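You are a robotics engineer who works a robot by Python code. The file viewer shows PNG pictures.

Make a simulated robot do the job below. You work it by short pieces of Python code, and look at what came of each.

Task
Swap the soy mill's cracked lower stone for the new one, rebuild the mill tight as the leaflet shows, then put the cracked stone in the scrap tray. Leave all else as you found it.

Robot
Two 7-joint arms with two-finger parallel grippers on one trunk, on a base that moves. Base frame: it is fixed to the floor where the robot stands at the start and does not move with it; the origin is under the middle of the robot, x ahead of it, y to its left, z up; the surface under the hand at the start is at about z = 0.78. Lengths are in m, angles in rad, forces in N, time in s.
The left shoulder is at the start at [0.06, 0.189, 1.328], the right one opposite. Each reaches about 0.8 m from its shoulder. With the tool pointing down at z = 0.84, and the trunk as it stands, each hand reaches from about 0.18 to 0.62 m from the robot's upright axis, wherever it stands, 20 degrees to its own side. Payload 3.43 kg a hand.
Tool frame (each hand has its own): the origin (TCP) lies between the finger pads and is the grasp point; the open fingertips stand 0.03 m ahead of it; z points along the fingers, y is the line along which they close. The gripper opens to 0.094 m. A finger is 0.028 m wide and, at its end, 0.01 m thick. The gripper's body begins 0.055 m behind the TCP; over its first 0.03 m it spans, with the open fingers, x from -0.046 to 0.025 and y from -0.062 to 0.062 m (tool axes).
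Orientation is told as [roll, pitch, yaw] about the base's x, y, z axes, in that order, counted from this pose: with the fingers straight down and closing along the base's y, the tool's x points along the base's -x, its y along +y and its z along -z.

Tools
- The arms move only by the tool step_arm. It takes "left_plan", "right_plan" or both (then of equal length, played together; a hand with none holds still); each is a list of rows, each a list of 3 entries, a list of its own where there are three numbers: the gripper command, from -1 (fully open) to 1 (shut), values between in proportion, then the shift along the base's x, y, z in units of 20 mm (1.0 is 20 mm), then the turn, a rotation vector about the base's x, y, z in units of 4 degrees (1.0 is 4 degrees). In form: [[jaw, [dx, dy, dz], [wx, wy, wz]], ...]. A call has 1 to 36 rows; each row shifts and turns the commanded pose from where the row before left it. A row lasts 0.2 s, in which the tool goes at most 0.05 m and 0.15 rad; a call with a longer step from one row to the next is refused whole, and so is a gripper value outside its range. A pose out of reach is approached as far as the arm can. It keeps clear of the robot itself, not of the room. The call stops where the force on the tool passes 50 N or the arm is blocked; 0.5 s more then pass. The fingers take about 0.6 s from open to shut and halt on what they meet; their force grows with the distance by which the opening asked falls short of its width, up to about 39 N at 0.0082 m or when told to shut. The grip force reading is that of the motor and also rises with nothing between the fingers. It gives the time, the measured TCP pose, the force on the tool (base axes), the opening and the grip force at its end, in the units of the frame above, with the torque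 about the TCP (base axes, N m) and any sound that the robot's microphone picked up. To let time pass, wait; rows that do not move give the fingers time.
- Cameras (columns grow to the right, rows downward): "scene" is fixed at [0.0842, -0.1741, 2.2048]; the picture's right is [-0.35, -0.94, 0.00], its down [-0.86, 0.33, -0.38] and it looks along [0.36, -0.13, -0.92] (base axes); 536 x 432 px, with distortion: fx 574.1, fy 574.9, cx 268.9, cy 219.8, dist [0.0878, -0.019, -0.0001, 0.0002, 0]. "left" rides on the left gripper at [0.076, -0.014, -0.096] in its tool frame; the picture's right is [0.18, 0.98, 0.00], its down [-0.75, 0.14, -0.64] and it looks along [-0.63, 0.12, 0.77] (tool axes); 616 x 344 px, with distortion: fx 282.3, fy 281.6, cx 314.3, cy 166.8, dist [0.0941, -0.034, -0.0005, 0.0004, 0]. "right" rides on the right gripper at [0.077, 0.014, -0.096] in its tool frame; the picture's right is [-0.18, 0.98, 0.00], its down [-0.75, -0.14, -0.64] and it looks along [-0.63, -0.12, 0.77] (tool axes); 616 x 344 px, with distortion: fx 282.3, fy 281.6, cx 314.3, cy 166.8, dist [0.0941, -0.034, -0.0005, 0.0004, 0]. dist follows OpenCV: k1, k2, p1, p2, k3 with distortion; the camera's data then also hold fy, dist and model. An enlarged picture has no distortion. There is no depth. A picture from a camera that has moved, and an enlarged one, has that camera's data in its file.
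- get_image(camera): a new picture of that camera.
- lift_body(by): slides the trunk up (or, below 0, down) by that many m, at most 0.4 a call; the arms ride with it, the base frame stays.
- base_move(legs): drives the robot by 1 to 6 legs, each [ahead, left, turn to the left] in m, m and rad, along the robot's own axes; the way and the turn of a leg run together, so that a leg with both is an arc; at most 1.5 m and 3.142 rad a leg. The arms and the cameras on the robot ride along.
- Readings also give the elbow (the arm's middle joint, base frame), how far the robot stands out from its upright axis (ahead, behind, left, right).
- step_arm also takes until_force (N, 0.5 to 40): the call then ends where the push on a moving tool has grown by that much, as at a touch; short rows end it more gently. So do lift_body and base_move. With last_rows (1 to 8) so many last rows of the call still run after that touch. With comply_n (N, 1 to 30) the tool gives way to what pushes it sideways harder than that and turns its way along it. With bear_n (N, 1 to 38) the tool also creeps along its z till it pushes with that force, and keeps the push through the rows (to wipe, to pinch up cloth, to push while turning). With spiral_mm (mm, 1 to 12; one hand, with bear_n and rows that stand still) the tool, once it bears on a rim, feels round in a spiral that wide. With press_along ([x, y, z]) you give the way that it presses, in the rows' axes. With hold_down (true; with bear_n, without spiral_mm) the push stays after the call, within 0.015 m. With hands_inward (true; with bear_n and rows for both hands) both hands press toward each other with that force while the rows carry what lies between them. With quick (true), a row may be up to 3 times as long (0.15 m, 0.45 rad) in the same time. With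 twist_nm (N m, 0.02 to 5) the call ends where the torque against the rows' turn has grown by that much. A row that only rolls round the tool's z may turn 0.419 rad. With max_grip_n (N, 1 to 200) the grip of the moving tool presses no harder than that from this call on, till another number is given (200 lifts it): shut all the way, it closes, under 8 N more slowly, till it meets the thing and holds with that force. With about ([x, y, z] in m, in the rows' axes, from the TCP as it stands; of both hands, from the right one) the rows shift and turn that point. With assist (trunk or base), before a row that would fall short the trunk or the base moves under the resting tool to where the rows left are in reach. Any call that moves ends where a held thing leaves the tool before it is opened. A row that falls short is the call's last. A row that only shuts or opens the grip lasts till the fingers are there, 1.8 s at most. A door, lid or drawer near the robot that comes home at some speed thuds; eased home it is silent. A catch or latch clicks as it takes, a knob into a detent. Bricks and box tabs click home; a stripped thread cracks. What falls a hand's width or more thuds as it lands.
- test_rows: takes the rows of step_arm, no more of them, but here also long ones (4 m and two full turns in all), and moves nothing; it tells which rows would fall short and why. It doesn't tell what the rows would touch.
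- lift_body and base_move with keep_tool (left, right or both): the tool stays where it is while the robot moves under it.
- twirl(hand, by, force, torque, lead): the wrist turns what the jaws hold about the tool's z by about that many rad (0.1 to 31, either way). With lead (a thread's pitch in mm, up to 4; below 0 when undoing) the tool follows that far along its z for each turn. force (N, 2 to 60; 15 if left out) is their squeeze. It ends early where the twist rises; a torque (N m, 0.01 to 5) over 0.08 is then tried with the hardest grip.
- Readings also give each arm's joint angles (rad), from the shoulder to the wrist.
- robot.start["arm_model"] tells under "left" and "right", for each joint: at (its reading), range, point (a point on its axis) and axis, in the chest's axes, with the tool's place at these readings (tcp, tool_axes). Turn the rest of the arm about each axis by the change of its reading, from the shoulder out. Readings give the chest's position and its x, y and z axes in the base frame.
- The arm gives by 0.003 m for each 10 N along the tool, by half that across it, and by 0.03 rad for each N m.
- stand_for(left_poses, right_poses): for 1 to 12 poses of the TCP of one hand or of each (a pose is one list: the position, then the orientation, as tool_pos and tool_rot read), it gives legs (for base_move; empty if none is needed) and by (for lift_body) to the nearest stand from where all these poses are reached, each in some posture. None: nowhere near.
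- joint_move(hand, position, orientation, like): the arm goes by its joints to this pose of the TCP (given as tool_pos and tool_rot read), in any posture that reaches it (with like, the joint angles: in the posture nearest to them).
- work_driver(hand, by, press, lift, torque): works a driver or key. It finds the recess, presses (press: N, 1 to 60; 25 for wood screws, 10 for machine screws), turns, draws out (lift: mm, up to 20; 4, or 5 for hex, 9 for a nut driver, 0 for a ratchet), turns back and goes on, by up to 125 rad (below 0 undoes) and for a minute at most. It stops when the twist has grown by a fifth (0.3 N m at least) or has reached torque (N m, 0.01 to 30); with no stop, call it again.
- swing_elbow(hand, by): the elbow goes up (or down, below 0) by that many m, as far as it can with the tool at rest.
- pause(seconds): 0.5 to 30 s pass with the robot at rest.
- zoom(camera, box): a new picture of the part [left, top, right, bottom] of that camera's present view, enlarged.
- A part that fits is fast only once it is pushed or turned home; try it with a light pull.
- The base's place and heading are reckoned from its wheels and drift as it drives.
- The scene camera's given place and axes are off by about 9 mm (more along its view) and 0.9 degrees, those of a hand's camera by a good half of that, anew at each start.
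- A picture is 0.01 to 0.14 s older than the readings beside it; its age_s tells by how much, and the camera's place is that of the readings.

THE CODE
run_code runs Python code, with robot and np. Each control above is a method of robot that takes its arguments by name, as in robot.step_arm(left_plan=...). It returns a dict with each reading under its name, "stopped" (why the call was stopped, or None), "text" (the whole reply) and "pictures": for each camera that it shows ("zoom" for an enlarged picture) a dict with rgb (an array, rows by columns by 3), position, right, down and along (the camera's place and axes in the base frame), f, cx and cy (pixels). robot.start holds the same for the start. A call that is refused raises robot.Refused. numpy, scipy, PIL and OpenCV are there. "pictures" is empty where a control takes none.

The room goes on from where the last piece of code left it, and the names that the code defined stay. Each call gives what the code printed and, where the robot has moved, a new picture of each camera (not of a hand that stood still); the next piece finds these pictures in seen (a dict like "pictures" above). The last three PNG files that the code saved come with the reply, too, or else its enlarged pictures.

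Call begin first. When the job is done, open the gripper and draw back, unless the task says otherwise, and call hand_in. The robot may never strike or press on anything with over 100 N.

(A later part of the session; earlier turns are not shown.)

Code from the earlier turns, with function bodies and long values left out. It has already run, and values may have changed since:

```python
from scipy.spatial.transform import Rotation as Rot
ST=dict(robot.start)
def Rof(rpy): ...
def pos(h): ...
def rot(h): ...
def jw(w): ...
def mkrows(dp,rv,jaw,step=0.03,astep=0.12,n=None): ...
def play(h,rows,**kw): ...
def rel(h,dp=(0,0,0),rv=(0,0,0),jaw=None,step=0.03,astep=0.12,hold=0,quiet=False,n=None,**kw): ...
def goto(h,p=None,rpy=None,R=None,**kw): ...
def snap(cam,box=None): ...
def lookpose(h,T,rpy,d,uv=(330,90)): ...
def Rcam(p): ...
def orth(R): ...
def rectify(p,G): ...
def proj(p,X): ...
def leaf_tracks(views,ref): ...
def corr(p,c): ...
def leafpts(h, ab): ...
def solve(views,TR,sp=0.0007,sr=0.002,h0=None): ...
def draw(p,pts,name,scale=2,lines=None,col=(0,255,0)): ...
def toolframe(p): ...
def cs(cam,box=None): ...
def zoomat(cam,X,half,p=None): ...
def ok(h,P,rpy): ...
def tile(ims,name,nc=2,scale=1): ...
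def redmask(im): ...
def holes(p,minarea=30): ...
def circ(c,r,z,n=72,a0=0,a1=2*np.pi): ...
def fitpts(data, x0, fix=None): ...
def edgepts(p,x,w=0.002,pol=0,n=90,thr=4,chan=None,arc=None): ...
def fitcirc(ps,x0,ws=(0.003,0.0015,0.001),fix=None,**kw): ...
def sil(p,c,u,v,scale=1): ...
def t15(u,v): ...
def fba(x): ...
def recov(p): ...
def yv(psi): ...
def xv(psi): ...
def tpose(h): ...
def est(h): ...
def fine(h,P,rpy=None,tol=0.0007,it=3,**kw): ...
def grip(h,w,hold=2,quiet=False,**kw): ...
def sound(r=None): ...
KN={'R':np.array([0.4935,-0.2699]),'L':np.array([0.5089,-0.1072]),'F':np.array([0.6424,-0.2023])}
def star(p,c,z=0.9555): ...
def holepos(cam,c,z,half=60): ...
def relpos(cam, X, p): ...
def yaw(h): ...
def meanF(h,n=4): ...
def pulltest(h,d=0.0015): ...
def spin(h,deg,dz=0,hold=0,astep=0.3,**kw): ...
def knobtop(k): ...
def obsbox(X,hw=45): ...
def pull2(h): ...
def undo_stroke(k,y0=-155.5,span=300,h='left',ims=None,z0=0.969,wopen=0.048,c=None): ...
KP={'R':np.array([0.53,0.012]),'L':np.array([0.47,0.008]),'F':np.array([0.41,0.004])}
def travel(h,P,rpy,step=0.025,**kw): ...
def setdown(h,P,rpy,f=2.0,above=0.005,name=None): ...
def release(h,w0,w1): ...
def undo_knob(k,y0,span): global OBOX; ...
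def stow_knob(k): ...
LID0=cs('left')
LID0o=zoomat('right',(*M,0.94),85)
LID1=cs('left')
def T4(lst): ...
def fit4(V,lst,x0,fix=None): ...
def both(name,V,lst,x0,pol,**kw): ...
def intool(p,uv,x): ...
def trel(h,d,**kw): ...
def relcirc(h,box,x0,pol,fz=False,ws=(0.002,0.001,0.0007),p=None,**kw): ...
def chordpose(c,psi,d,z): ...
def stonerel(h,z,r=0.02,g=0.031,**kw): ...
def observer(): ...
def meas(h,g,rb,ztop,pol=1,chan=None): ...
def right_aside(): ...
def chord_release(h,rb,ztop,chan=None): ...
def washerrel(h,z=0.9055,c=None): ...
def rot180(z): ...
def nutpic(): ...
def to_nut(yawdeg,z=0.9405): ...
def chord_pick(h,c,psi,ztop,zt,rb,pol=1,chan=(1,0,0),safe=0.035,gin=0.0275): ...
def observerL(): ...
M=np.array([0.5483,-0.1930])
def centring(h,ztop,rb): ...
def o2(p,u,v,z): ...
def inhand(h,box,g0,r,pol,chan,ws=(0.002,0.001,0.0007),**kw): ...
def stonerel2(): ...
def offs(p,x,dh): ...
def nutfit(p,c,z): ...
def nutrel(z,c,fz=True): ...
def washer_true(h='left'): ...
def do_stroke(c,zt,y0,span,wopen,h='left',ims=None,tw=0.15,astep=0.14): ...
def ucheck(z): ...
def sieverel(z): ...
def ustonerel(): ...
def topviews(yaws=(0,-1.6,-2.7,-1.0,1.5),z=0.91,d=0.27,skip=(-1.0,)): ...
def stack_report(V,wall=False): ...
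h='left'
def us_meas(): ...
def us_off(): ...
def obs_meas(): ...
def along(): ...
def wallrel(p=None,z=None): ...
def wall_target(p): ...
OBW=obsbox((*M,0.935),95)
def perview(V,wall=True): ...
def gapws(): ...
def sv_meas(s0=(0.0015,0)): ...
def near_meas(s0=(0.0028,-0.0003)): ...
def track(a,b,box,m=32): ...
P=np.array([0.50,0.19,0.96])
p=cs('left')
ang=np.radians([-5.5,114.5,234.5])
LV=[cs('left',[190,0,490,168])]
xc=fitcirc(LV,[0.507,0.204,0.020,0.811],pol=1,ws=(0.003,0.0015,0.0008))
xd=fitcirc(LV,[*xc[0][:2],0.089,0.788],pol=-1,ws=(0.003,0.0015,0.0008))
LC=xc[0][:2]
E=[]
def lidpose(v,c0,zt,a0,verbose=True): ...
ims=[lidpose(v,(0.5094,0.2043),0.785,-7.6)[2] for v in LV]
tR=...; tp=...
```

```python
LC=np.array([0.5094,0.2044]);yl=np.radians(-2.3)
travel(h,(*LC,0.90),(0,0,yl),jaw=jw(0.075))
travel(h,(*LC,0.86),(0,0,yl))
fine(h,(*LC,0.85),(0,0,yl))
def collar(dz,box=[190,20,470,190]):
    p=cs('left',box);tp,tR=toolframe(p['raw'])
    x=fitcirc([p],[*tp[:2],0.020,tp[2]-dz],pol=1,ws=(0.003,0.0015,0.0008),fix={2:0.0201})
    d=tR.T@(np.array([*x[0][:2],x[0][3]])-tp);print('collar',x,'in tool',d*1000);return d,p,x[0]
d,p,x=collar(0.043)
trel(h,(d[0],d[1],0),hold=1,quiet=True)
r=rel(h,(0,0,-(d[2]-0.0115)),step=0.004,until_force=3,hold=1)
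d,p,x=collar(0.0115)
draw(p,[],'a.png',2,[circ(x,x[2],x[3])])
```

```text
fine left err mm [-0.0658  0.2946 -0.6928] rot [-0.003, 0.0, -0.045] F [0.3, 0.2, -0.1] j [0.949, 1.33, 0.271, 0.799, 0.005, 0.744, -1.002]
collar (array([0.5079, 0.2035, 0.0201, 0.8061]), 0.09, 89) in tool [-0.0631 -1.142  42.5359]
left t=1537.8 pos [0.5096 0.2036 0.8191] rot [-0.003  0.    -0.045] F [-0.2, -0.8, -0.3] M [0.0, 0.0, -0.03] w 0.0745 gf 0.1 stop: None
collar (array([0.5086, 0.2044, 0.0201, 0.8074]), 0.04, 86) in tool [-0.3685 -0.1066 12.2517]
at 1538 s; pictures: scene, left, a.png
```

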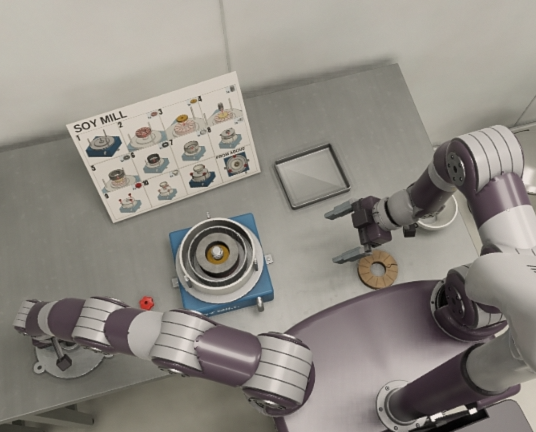

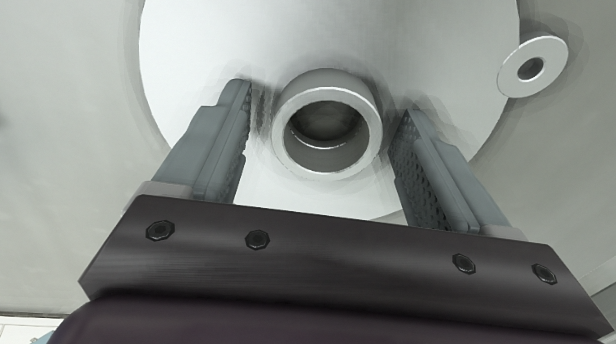

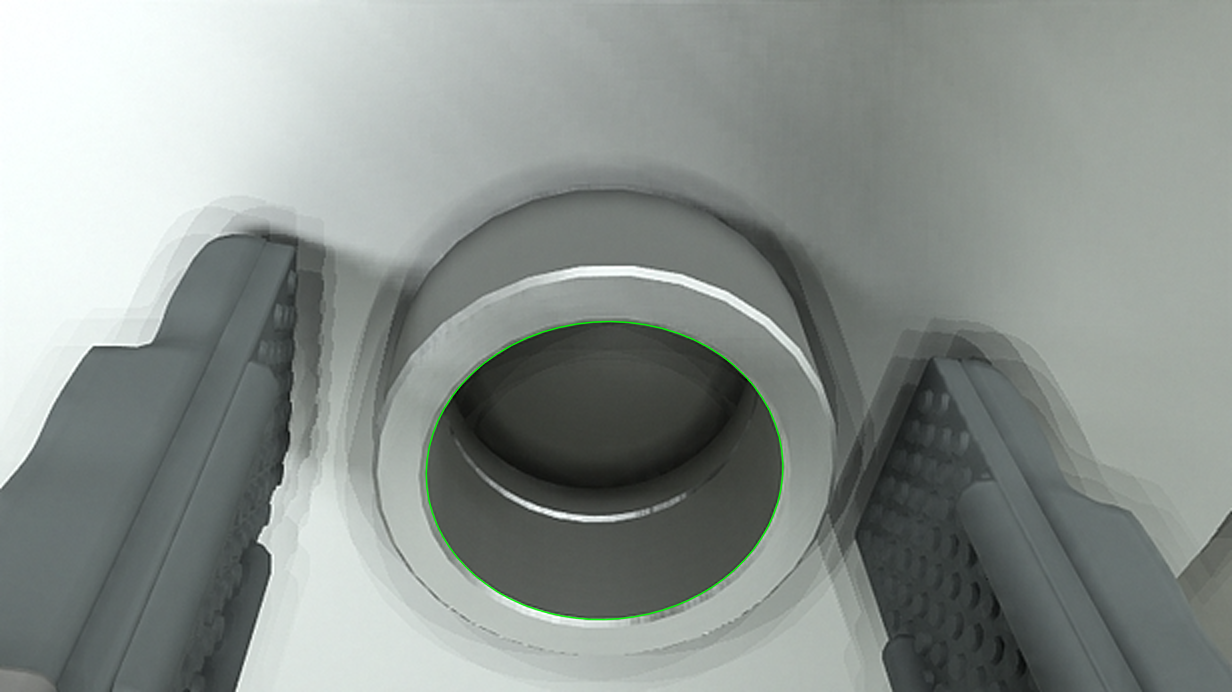

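```python
grip(h,0.058,hold=2,quiet=True)
grip(h,None,hold=4)
rel(h,(0,0,0.03),step=0.005,hold=4)
def lid_inhand(p=None):
    p=p or cs('left');tp,tR=toolframe(p['raw'])
    x=fitcirc([p],[*tp[:2],0.020,tp[2]-0.0118],pol=1,ws=(0.003,0.0015,0.0008),fix={2:0.0201})[0]
    d=tR.T@(np.array([*x[:2],x[3]])-tp)
    zt=x[3]-0.022
    e0=tp+tR@np.array([-0.0946*np.cos(np.radians(114.5)),0.0946*np.sin(np.radians(114.5)),0.033])
    e=fitcirc([p],[*e0[:2],0.005,zt],pol=1,ws=(0.003,0.0015,0.0007),fix={2:0.005,3:zt})
    de=tR.T@(np.array([*e[0][:2],zt])-tp);w=de-d
    print('collar in tool',d*1000,'ear',de*1000,e[1:],'ang %.2f r %.4f'%(np.degrees(np.arctan2(w[1],-w[0])),np.hypot(w[0],w[1])))
    return d,de,draw(p,[],None,1,[circ(x,x[2],x[3]),circ(e[0],0.005,zt)])
d,de,im=lid_inhand();d1,de1,im1=lid_inhand(LID1)
tile([im,im1],'a.png',nc=1,scale=2)
```

```text
left t=1540.4 pos [0.5091 0.2046 0.819 ] rot [-0.003  0.002 -0.046] F [-1.2, -0.3, 0.5] M [0.65, -0.05, 0.1] w 0.0515 gf 39.0 stop: None
left t=1542.4 pos [0.5107 0.2046 0.8494] rot [-0.006  0.002 -0.045] F [-0.2, -0.1, -5.9] M [0.0, 0.02, 0.02] w 0.0515 gf 38.6 stop: None
collar in tool [-0.6818  0.0004 11.5934] ear [39.2391 86.6575 33.3894] (0.11, 90) ang 114.73 r 0.0954
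collar in tool [-0.399  -0.3887 10.7404] ear [37.8387 85.6185 32.8838] (0.14, 90) ang 113.97 r 0.0941
at 1542 s; pictures: scene, left, a.png
```

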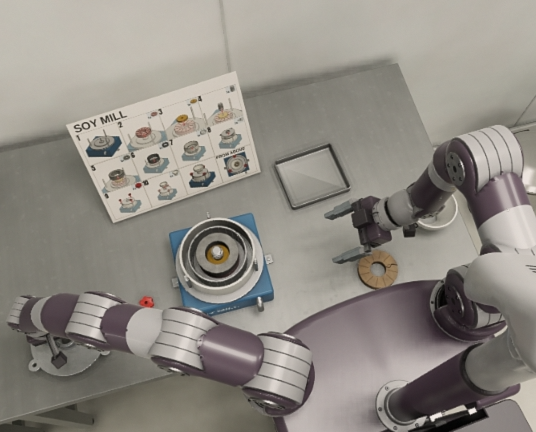

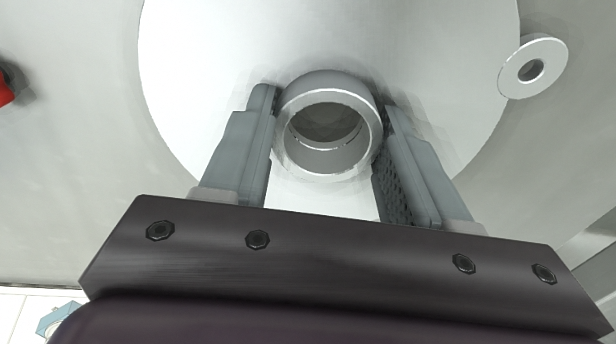

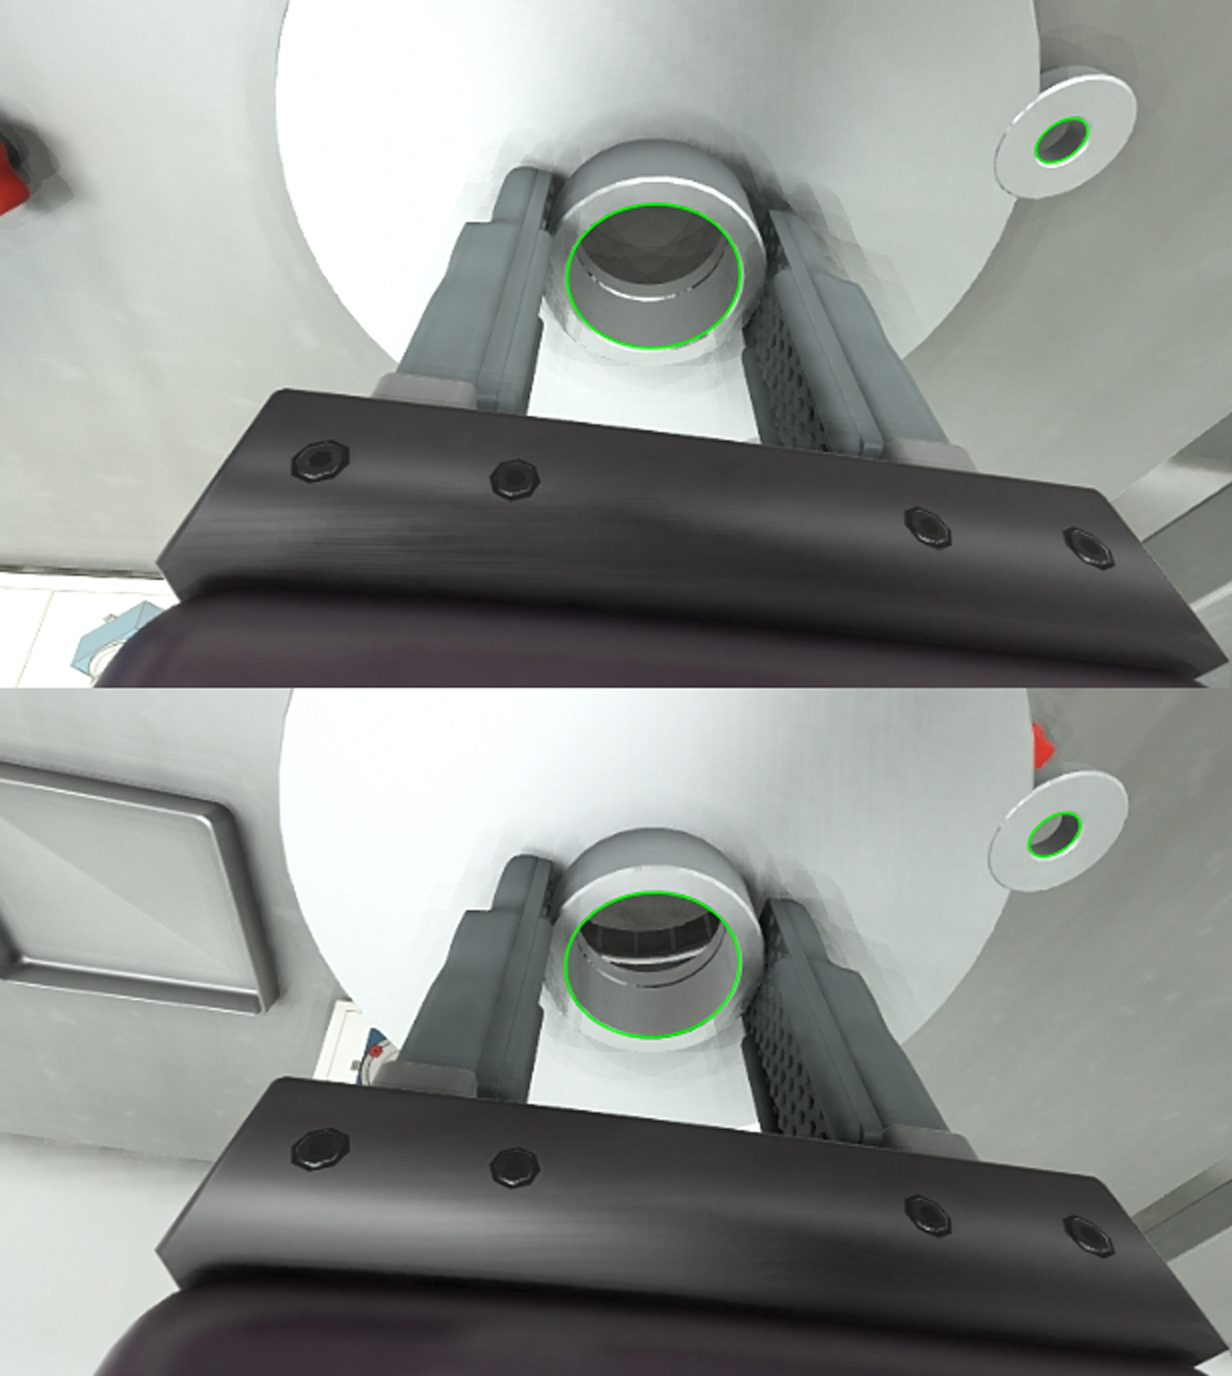

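```python
travel(h,(0.505,0.19,0.95),(0,0,yl),step=0.02)
travel(h,(0.51,0.10,1.03),(0,0,0),step=0.02)
travel(h,(*M,1.03),(0,0,0),step=0.025)
GL=np.array([M[0]-0.0006,M[1],0.9665])
fine(h,GL+[0,0,0.03],(0,0,-0.003),tol=0.0005)
d,de,im=lid_inhand()
def earviews():
    o=[cs('right',obsbox((*KN[k],0.952),18)) for k in ('R','F')]
    o.append(zoomat('left',(*KN['L'],0.957),50));return o
EV=earviews();q=cs('right',OBW)
tile([draw(EV[0],[(*KN['R'],0.9495)],None,1),draw(EV[1],[(*KN['F'],0.9495)],None,1),draw(EV[2],[(*KN['L'],0.9495)],None,1),q],'a.png',nc=2)
```

```text
fine left err mm [ 1.1029 -0.1549 -0.9596] rot [0.006, 0.004, -0.001] F [-1.4, -0.4, -5.9] j [0.068, 0.354, 0.649, 1.751, -0.014, 0.389, -0.059]
collar in tool [-0.1555 -0.1623 10.2415] ear [39.3499 86.2    32.9481] (0.13, 90) ang 114.58 r 0.0950
at 1552 s; pictures: scene, left, a.png
```

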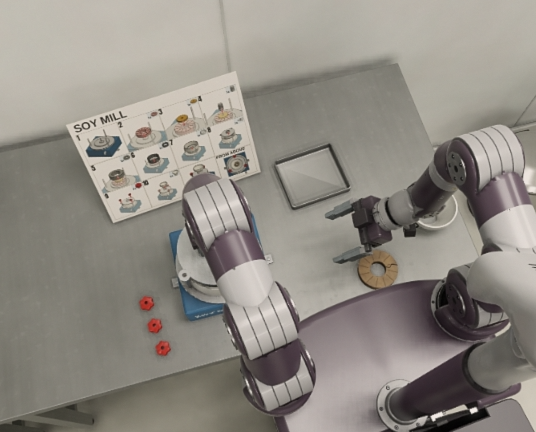

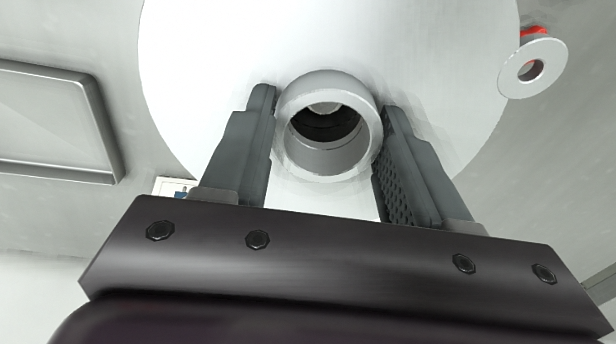

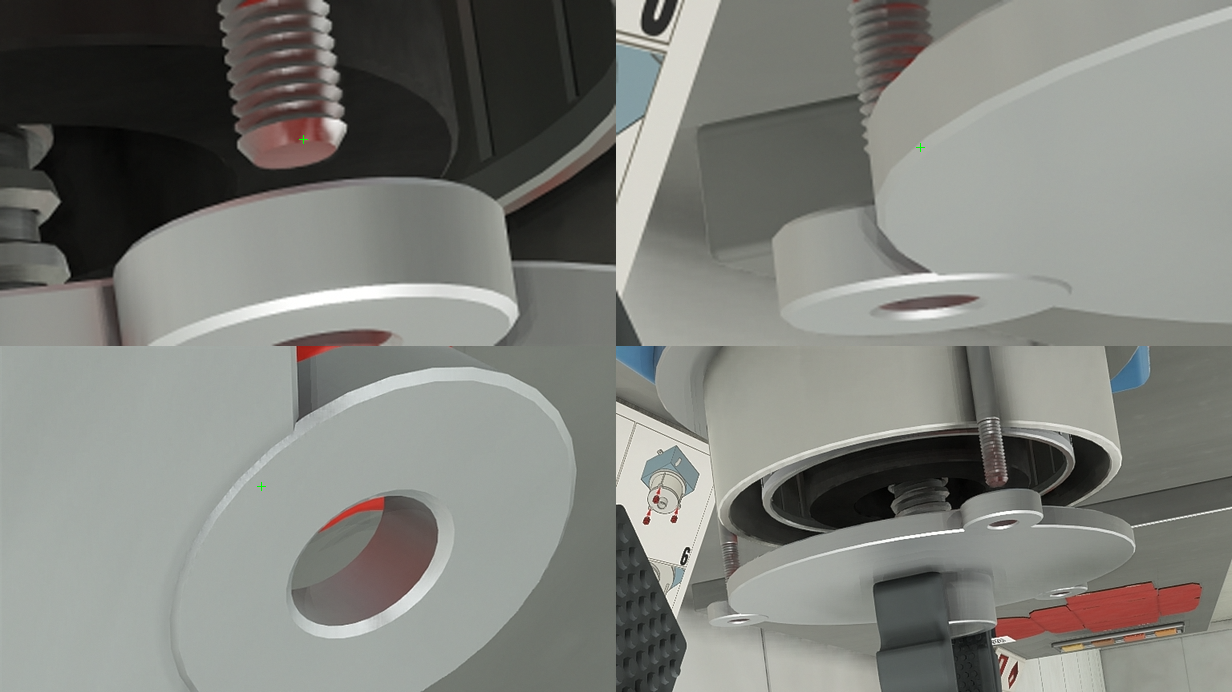

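```python
r=rel(h,(0.0003,0,-0.012),step=0.0008,until_force=3,hold=1)
print(est(h),meanF(h))
EV=earviews();q=cs('right',OBW)
tile([*EV,q],'a.png',nc=2)
```

```text
left t=1555.0 pos [ 0.5484 -0.1932  0.9865] rot [-0.005 -0.002 -0.002] F [-0.2, -0.3, -5.4] M [-0.04, -0.01, -0.07] w 0.0515 gf 38.4 stop: stopped in row 15 (left hand): the force on the tool changed by as much as was asked; the commanded pose now lies on the row's line, as far along as the tool got
[ 0.5483 -0.1936  0.9859] (array([ 0. , -0.4, -5.2]), array([-0.05, -0.01, -0.03]))
at 1556 s; pictures: scene, left, a.png
```

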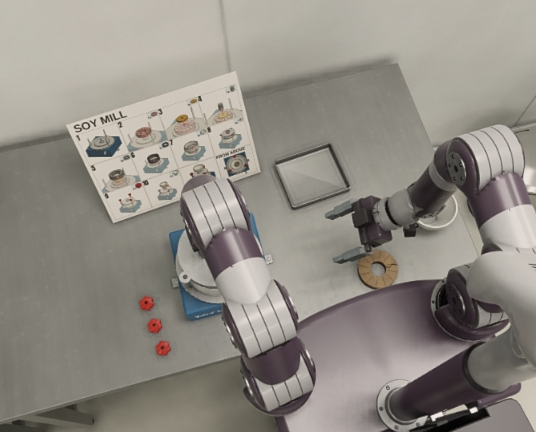

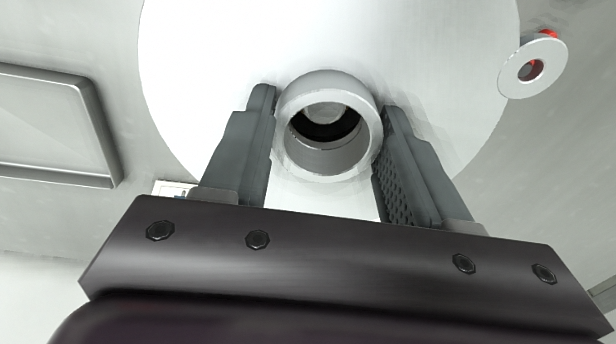

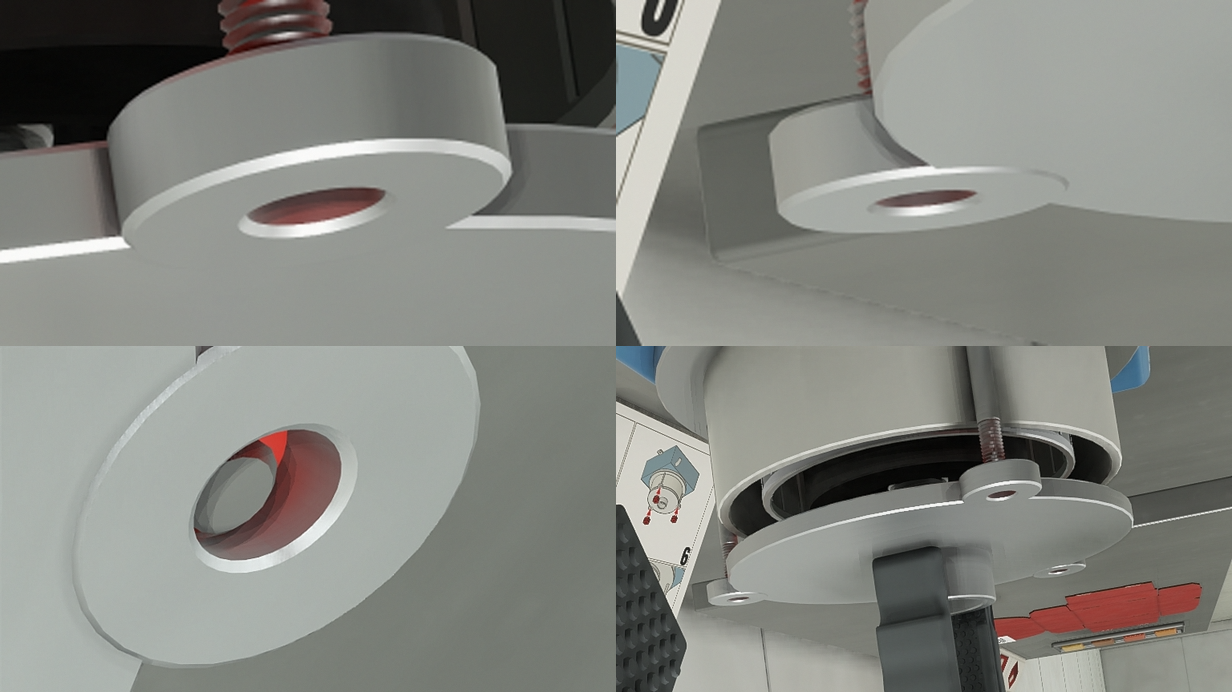

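```python
rel(h,(0.0008,0.0002,0),hold=2,quiet=True)
r=rel(h,(0,0,-0.010),step=0.001,until_force=4,hold=1)
print(est(h),meanF(h))
EV=earviews();q=cs('right',OBW)
tile([*EV,q],'a.png',nc=2)
```

```text
left t=1559.3 pos [ 0.5493 -0.1926  0.976 ] rot [-0.005 -0.001  0.   ] F [0.5, -0.1, -6.6] M [0.02, 0.01, -0.02] w 0.0515 gf 38.6 stop: None
[ 0.5486 -0.1923  0.976 ] (array([ 0. , -0.3, -5.6]), array([-0.02,  0.03,  0.  ]))
at 1560 s; pictures: scene, left, a.png
```

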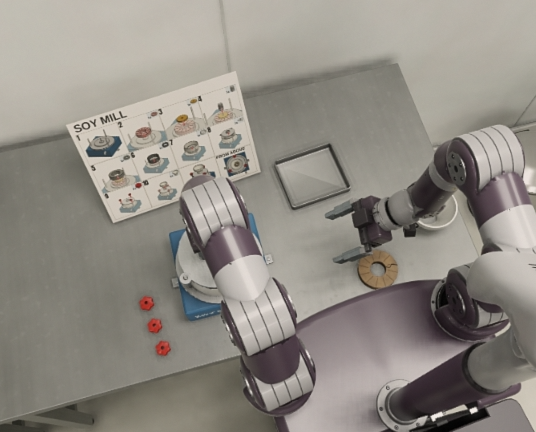

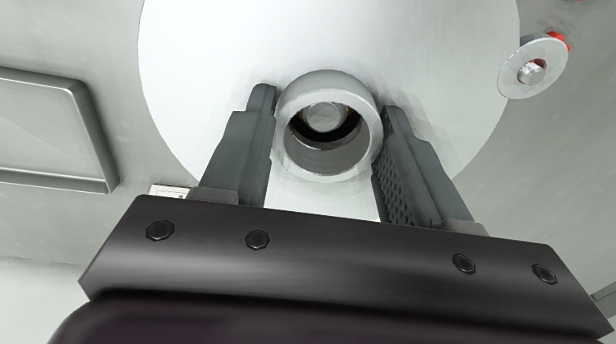

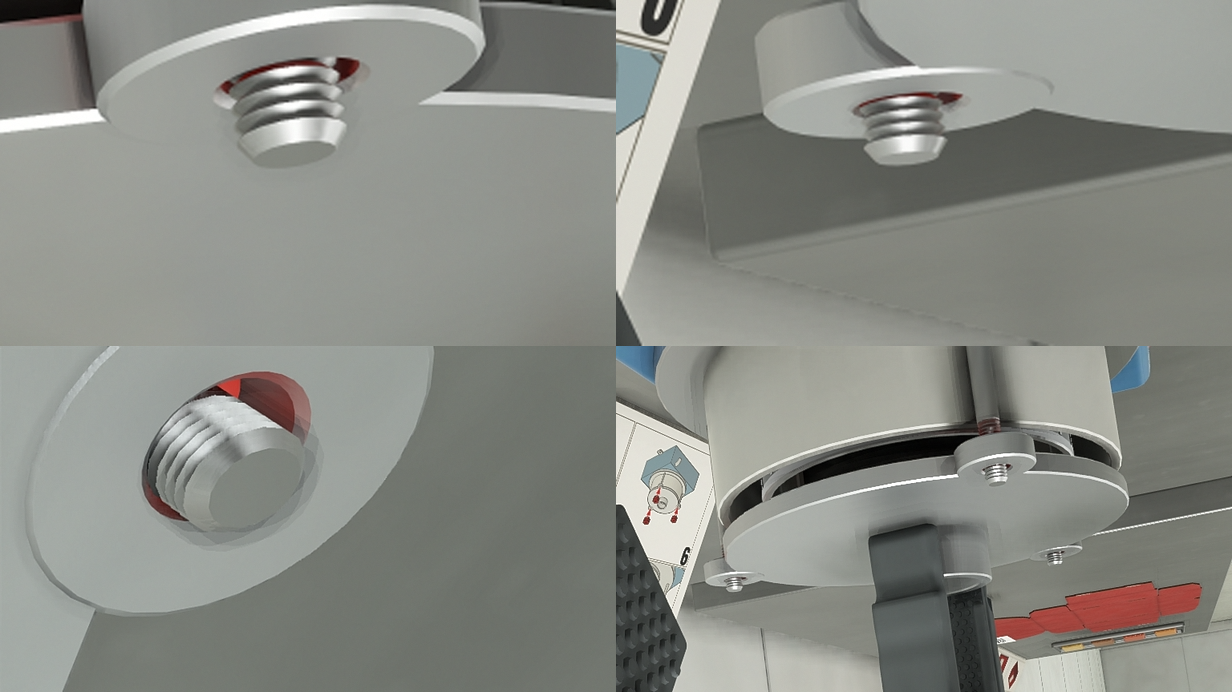

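```python
r=rel(h,(0,0,-0.014),step=0.001,until_force=4.5)
print(est(h),meanF(h))
rel(h,(0,0,-0.001),hold=3);
assert est(h)[2]<0.9685
grip(h,0.07,hold=3)
rel(h,(0,0,0.05),step=0.008,quiet=True)
p=cs('left');q=cs('right',OBW)
c,out,im=lidpose(p,M,0.932,-5.5)
tile([im,q,LID0,LID0o],'a.png',nc=2)
```

```text
left t=1563.1 pos [ 0.5478 -0.1926  0.9661] rot [-0.004  0.004 -0.001] F [0.6, -0.4, -6.2] M [-0.01, -0.02, 0.01] w 0.0515 gf 38.8 stop: stopped in row 13 (left hand): the force on the tool changed by as much as was asked; the commanded pose now lies on the row's line, as far along as the tool got
[ 0.5478 -0.1925  0.966 ] (array([-0.6,  0. , -5.1]), array([-0.03,  0.  , -0.01]))
left t=1564.9 pos [ 0.5475 -0.1923  0.9659] rot [-0.002  0.004 -0.001] F [0.3, 0.0, -4.1] M [0.1, 0.09, 0.03] w 0.0515 gf 39.3 stop: None
left t=1566.1 pos [ 0.5483 -0.1931  0.9653] rot [-0.002  0.006 -0.001] F [-0.1, -0.2, -0.5] M [0.05, 0.01, 0.0] w 0.0706 gf 0.1 stop: None
centre [ 0.5485 -0.1926] (0.28, 99)
   ear 0 a0 -5.86 r 0.0947 (0.19, 49, array([ 0.6427, -0.2022]))
   ear 1 a0 -5.07 r 0.0952 (0.23, 53, array([ 0.5083, -0.1062]))
at 1568 s; pictures: scene, left, a.png
```

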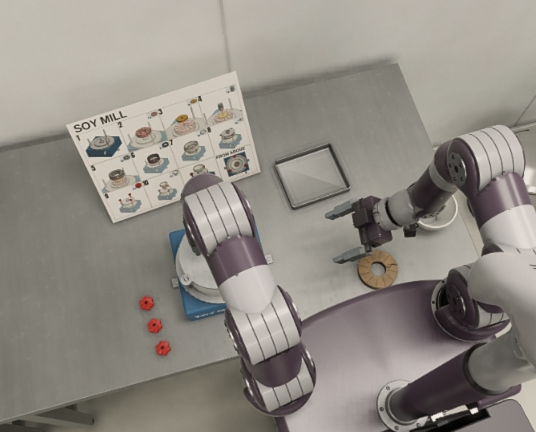

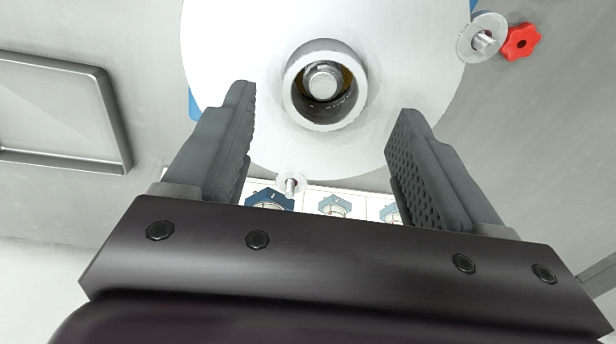

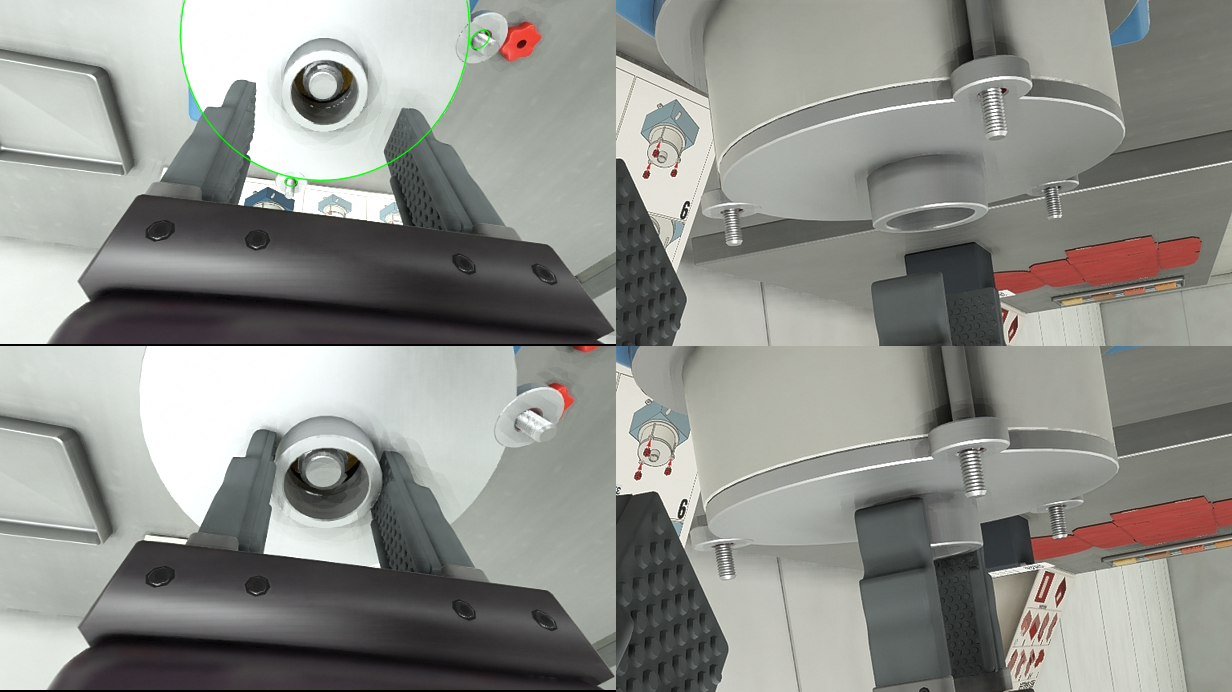

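```python
def knob_hover(k):
    c=np.array(KP[k][:2])
    e=pos(h)
    if e[2]<1.02: rel(h,(0,0,1.03-e[2]),quiet=True)
    travel(h,(c[0],c[1]+0.0,1.03),(0,0,0),jaw=jw(0.05))
    travel(h,(*c,0.875),(0,0,0))
    fine(h,(*c,0.865),(0,0,0),it=2)
    X,p=holepos('left',c,0.8035,50);s=star(p,X[:2],0.8025)
    tp,tR=toolframe(p['raw']);d=tR.T@(X-tp)
    print('knob',X,'star',s,'in tool',d*1000)
    return X,s,d,p
X,s,d,p=knob_hover('R')
draw(p,[X],'a.png',1.5 and 2)
```

```text
fine left err mm [-0.731  -1.389   0.8935] rot [0.0, -0.001, 0.007] F [-0.7, 1.1, -0.2] j [0.62, 0.846, 0.635, 1.356, 0.003, 0.3, -0.618]
knob [0.5286 0.0112 0.8035] star [0.1147 0.0163 0.0016] in tool [-0.9524 -0.34   61.6867]
at 1575 s; pictures: scene, left, a.png
```

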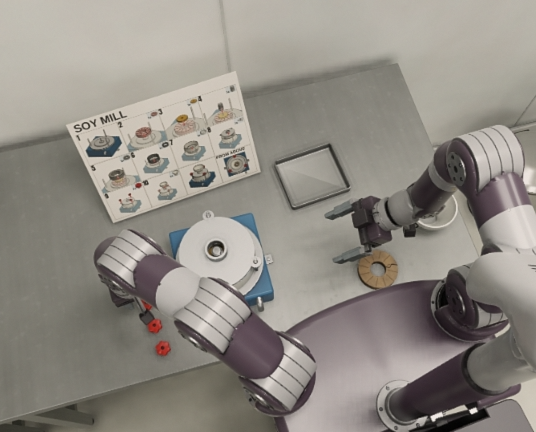

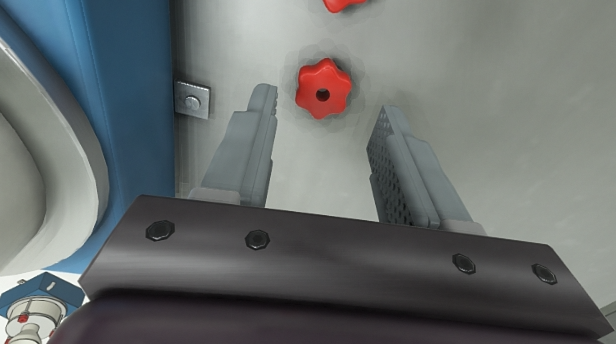

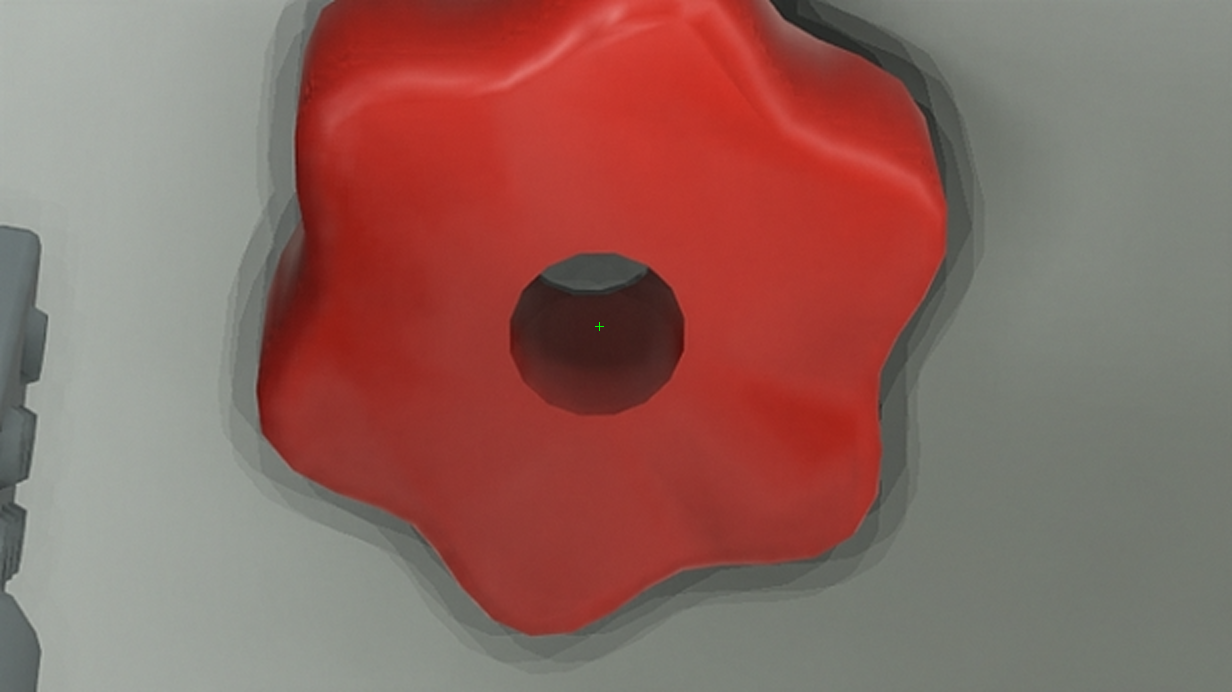

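```python
def knob_rel(dz,box=[265,70,395,143]):
    p=cs('left',box);tp,tR=toolframe(p['raw']);c=tp+tR@np.array([0,0,dz])
    x=fitcirc([p],[*c[:2],0.0042,c[2]],pol=1,chan=(1,0,0),ws=(0.002,0.001,0.0005),fix={3:c[2]})
    d=tR.T@(np.array([*x[0][:2],x[0][3]])-tp);print('hole',x,'in tool',d*1000);return d,draw(p,[],None,1,[circ(x[0],x[0][2],x[0][3])])
def knob_pick(X,s,d):
    y=np.radians((s[0]+30)%60-30) if s is not None else 0
    trel(h,(d[0],d[1],0),quiet=True)
    goto(h,None,(0,0,y),quiet=True)
    r=rel(h,(0,0,0.818-est(h)[2]),step=0.006,until_force=3,hold=1,quiet=True);assert not r['stopped']
    d,im0=knob_rel(est(h)[2]-0.8040)
    if max(abs(d[0]),abs(d[1]))>0.0005: trel(h,(d[0]*0.9,d[1]*0.9,0),hold=2,quiet=True)
    dz=est(h)[2]-0.8040
    d,im1=knob_rel(dz)
    grip(h,0.036,hold=2,quiet=True);grip(h,None,hold=3)
    rel(h,(0,0,0.03),step=0.006,hold=2)
    d,im2=knob_rel(dz)
    return d,[im0,im1,im2]
dK,ims=knob_pick(X,s,d)
tile(ims+[cs('left')],'a.png',nc=2)
```

```text
hole (array([0.5285, 0.0117, 0.0043, 0.8038]), 0.02, 54) in tool [-0.2042  2.2434 12.3381]
hole (array([0.5279, 0.013 , 0.0043, 0.8036]), 0.02, 60) in tool [ 0.494  -0.1055 12.0352]
left t=1581.0 pos [0.5295 0.0111 0.8172] rot [-0.002  0.     0.   ] F [0.5, 0.1, 0.1] M [0.03, -0.01, 0.01] w 0.0294 gf 38.8 stop: None
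left t=1582.5 pos [0.531  0.0106 0.8468] rot [-0.004  0.004 -0.001] F [0.1, -0.5, 0.6] M [0.0, -0.02, -0.02] w 0.0294 gf 39.8 stop: None
hole (array([0.5293, 0.011 , 0.0042, 0.8347]), 0.02, 60) in tool [ 0.5465 -0.3826 12.0367]
at 1583 s; pictures: scene, left, a.png
```

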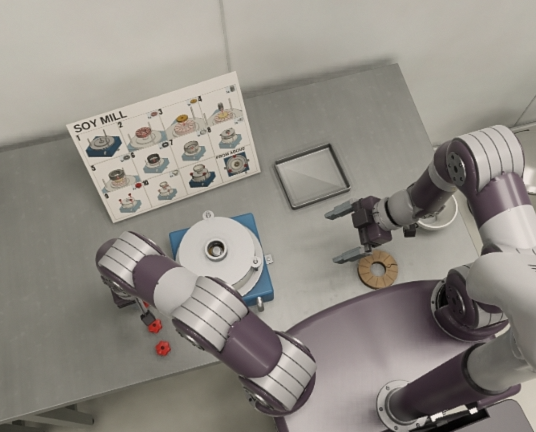

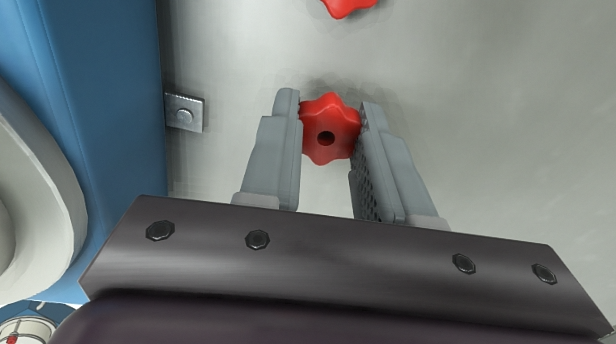

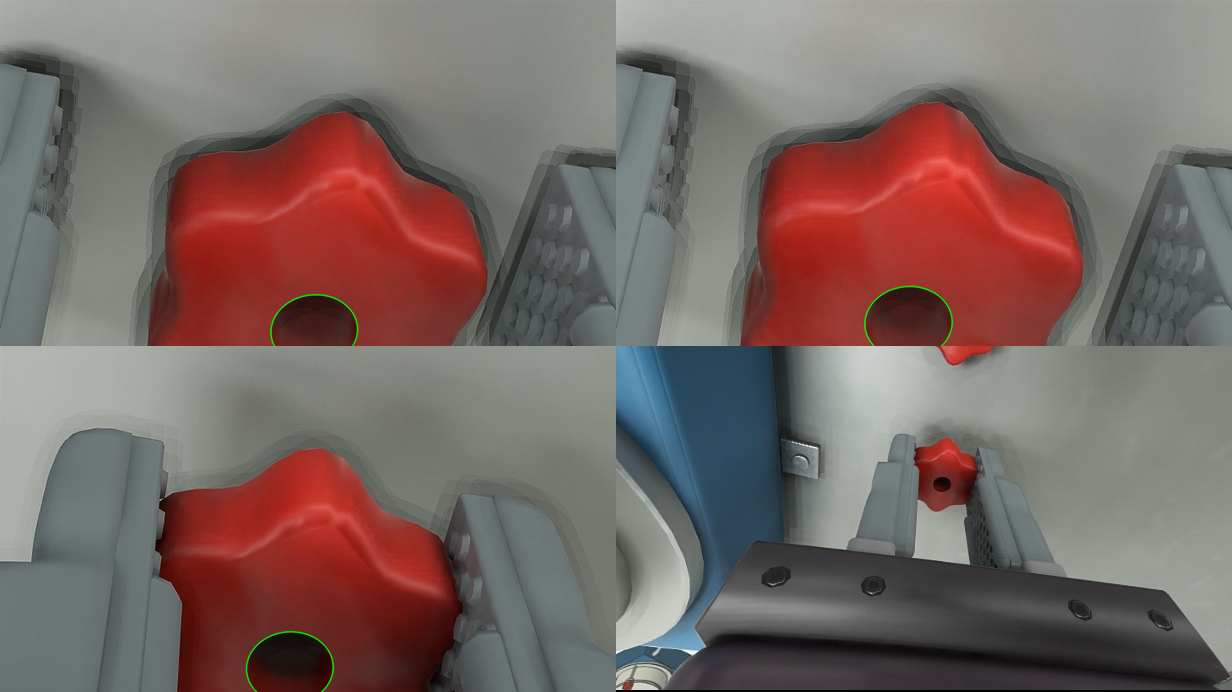

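```python
KBOX=[262,100,392,173]
dK,im=knob_rel(0.012,KBOX)
def stud_rel(k):
    p=zoomat('left',(*KN[k],0.9495),45);tp,tR=toolframe(p['raw'])
    x=fitcirc([p],[*KN[k],0.003,0.9495],pol=0,ws=(0.0015,0.0008,0.0004),fix={2:0.003,3:0.9495})
    d=tR.T@(np.array([*x[0][:2],0.9495])-tp);print('stud',x,'in tool',d*1000)
    return d,draw(p,[(*KN[k],0.9495)],None,1,[circ(x[0],0.003,0.9495)])
def knob_carry(k,y0):
    y=np.radians(y0);e=pos(h)
    travel(h,(e[0],e[1],1.03),(0,0,0))
    travel(h,(*KN[k],1.03),(0,0,y/2))
    off=(Rof((0,0,y))@np.array([dK[0],dK[1],0]))[:2]
    T=KN[k]-off
    travel(h,(*T,1.025),(0,0,y))
    fine(h,(*T,1.02),(0,0,y),tol=0.0006)
    return T
k='R';y0=140
T=knob_carry(k,y0)
ds,im2=stud_rel(k)
OBOX=obsbox((*KN[k],0.952),34)
q=cs('right',OBOX)
tile([im,im2,q,cs('left')],'a.png',nc=2)
```

```text
hole (array([0.5293, 0.011 , 0.0042, 0.8347]), 0.02, 90) in tool [ 0.5481 -0.3856 12.0017]
fine left err mm [-0.0179 -1.261   0.0581] rot [0.0, 0.002, 2.443] F [0.4, 0.2, -0.6] j [-0.18, 0.159, 0.695, 1.951, 0.002, 0.335, 2.618]
stud (array([ 0.4931, -0.2701,  0.003 ,  0.9495]), 0.08, 87) in tool [-0.0512 -0.9337 70.0139]
at 1593 s; pictures: scene, left, a.png
```

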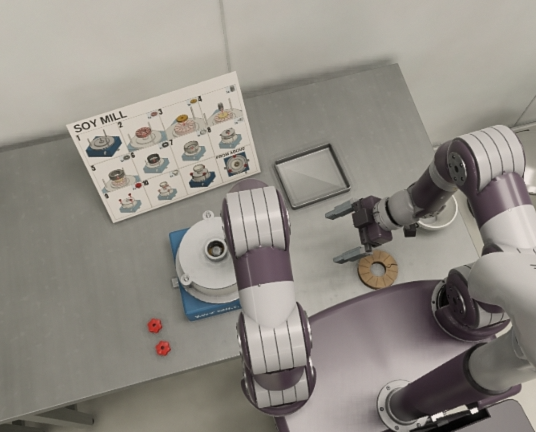

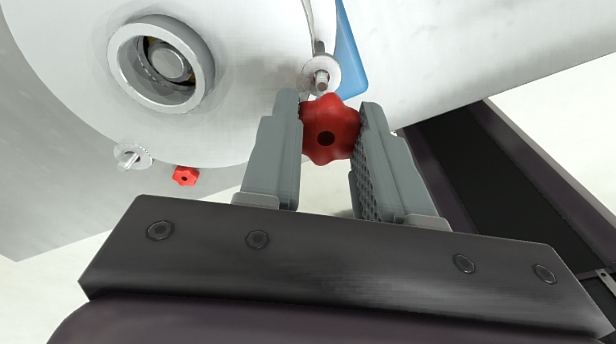

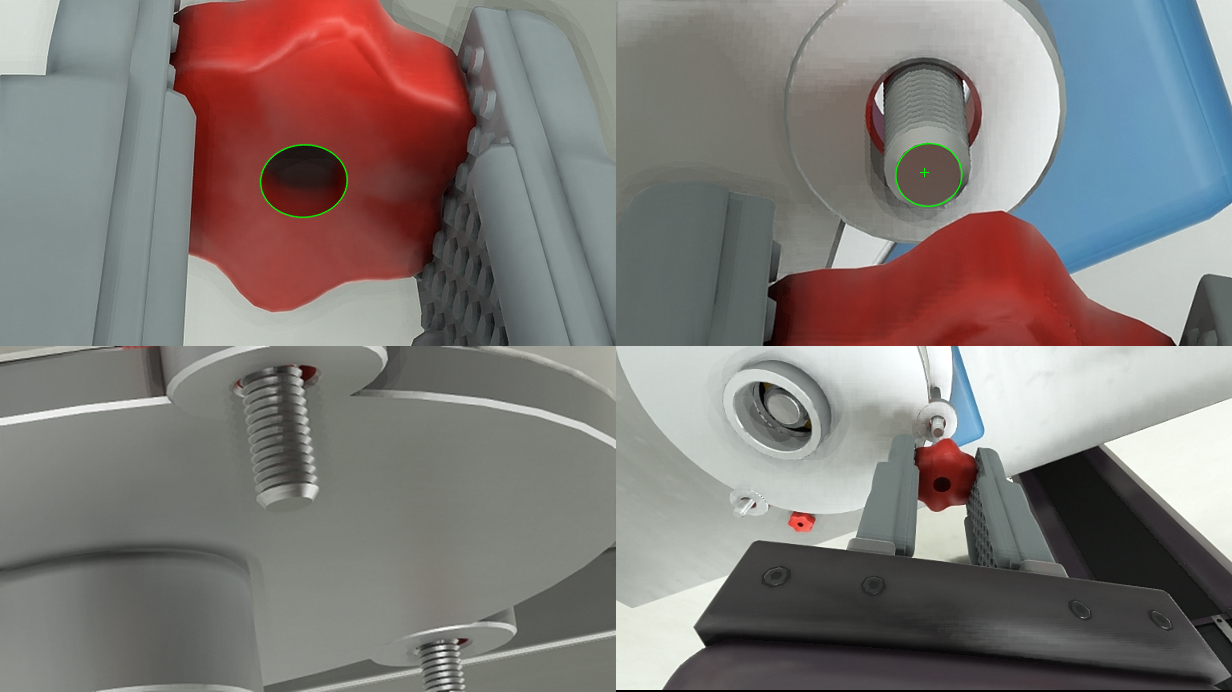

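```python
trel(h,((ds[0]-dK[0]),(ds[1]-dK[1]),0),quiet=True)
r=rel(h,(0,0,-0.029),step=0.005,until_force=3,hold=2,quiet=True)
print(est(h),T);q0=cs('right',OBOX)
r=rel(h,(0,0,-0.017),step=0.0008,until_force=3)
print(est(h),meanF(h));q1=cs('right',OBOX)
tile([q0,q1,cs('left',KBOX)],'a.png',nc=2)
```

```text
[ 0.4927 -0.2684  0.9912] [ 0.4928 -0.2698]
left t=1597.1 pos [ 0.4928 -0.2693  0.9876] rot [0.    0.002 2.443] F [0.1, -0.2, 0.2] M [-0.01, -0.01, 0.03] w 0.0294 gf 39.2 stop: stopped in row 7 (left hand): the force on the tool changed by as much as was asked; the commanded pose now lies on the row's line, as far along as the tool got
[ 0.4928 -0.2689  0.9873] (array([-0.6,  0.1,  0.5]), array([0.  , 0.  , 0.01]))
at 1598 s; pictures: scene, left, a.png
```

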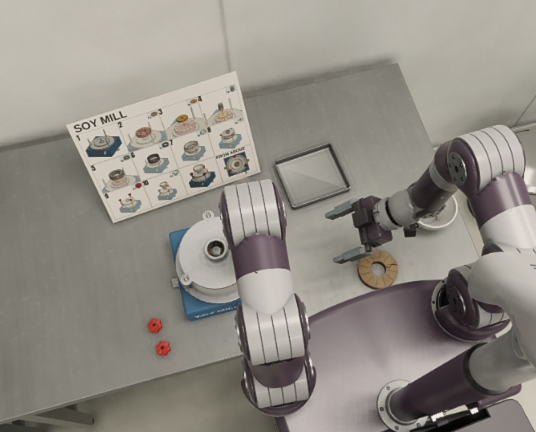

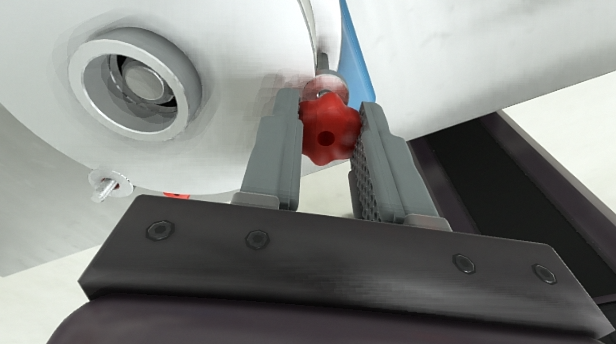

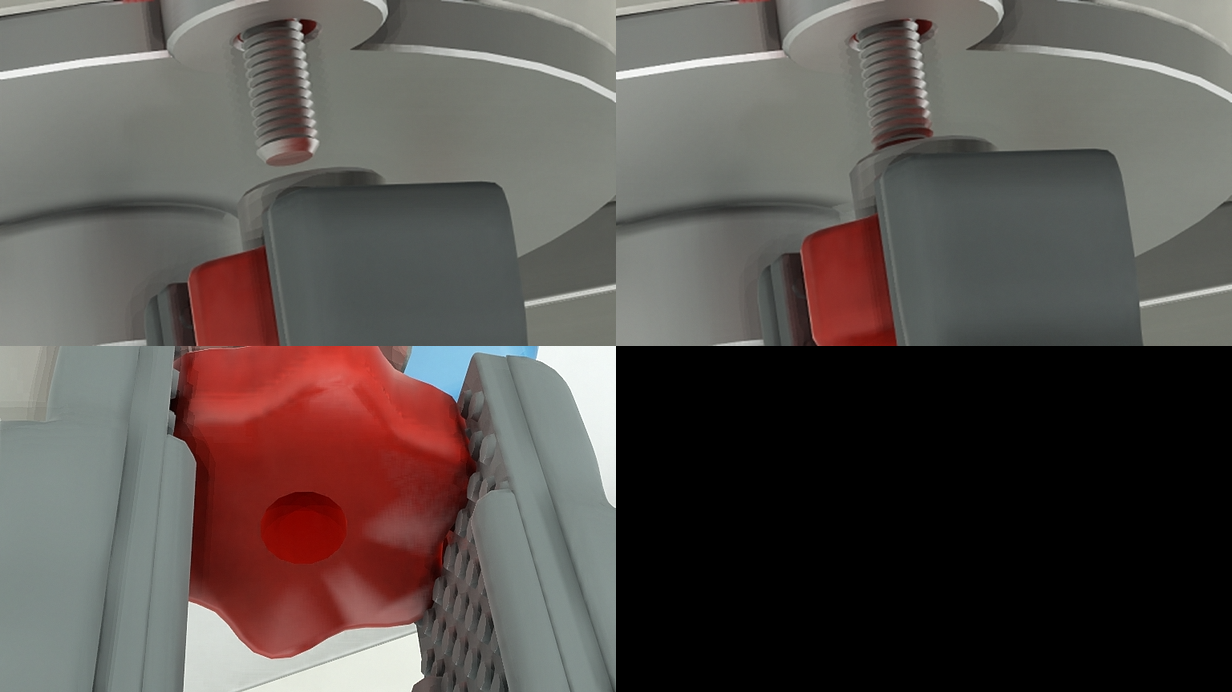

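```python
rel(h,(0,0,0.006),hold=1,quiet=True)
HB=obsbox((*KN[k],0.953),18)
ims=[];HV=[]
for yy in (140,73,-17,-107):
    spin(h,yy-np.degrees(yaw(h)),hold=2,astep=0.3)
    q=cs('right',HB);e=est(h);HV.append((yy,e,q));print(yy,e,ST['left_tool_rot'])
    ims.append(draw(q,[(*KN[k],0.9495)],None,1,[circ(e,0.01,e[2]-0.0378),np.array([(*KN[k],0.935),(*KN[k],0.97)])]))
tile(ims,'a.png',nc=2)
```

```text
140 [ 0.493  -0.2689  0.9931] [0.0, 0.002, 2.443]
73 [ 0.4935 -0.2689  0.9932] [0.002, 0.0, 1.279]
-17 [ 0.4927 -0.2698  0.9939] [0.0, 0.001, -0.3]
-107 [ 0.4925 -0.2689  0.9937] [-0.005, -0.002, -1.867]
at 1604 s; pictures: scene, left, a.png
```

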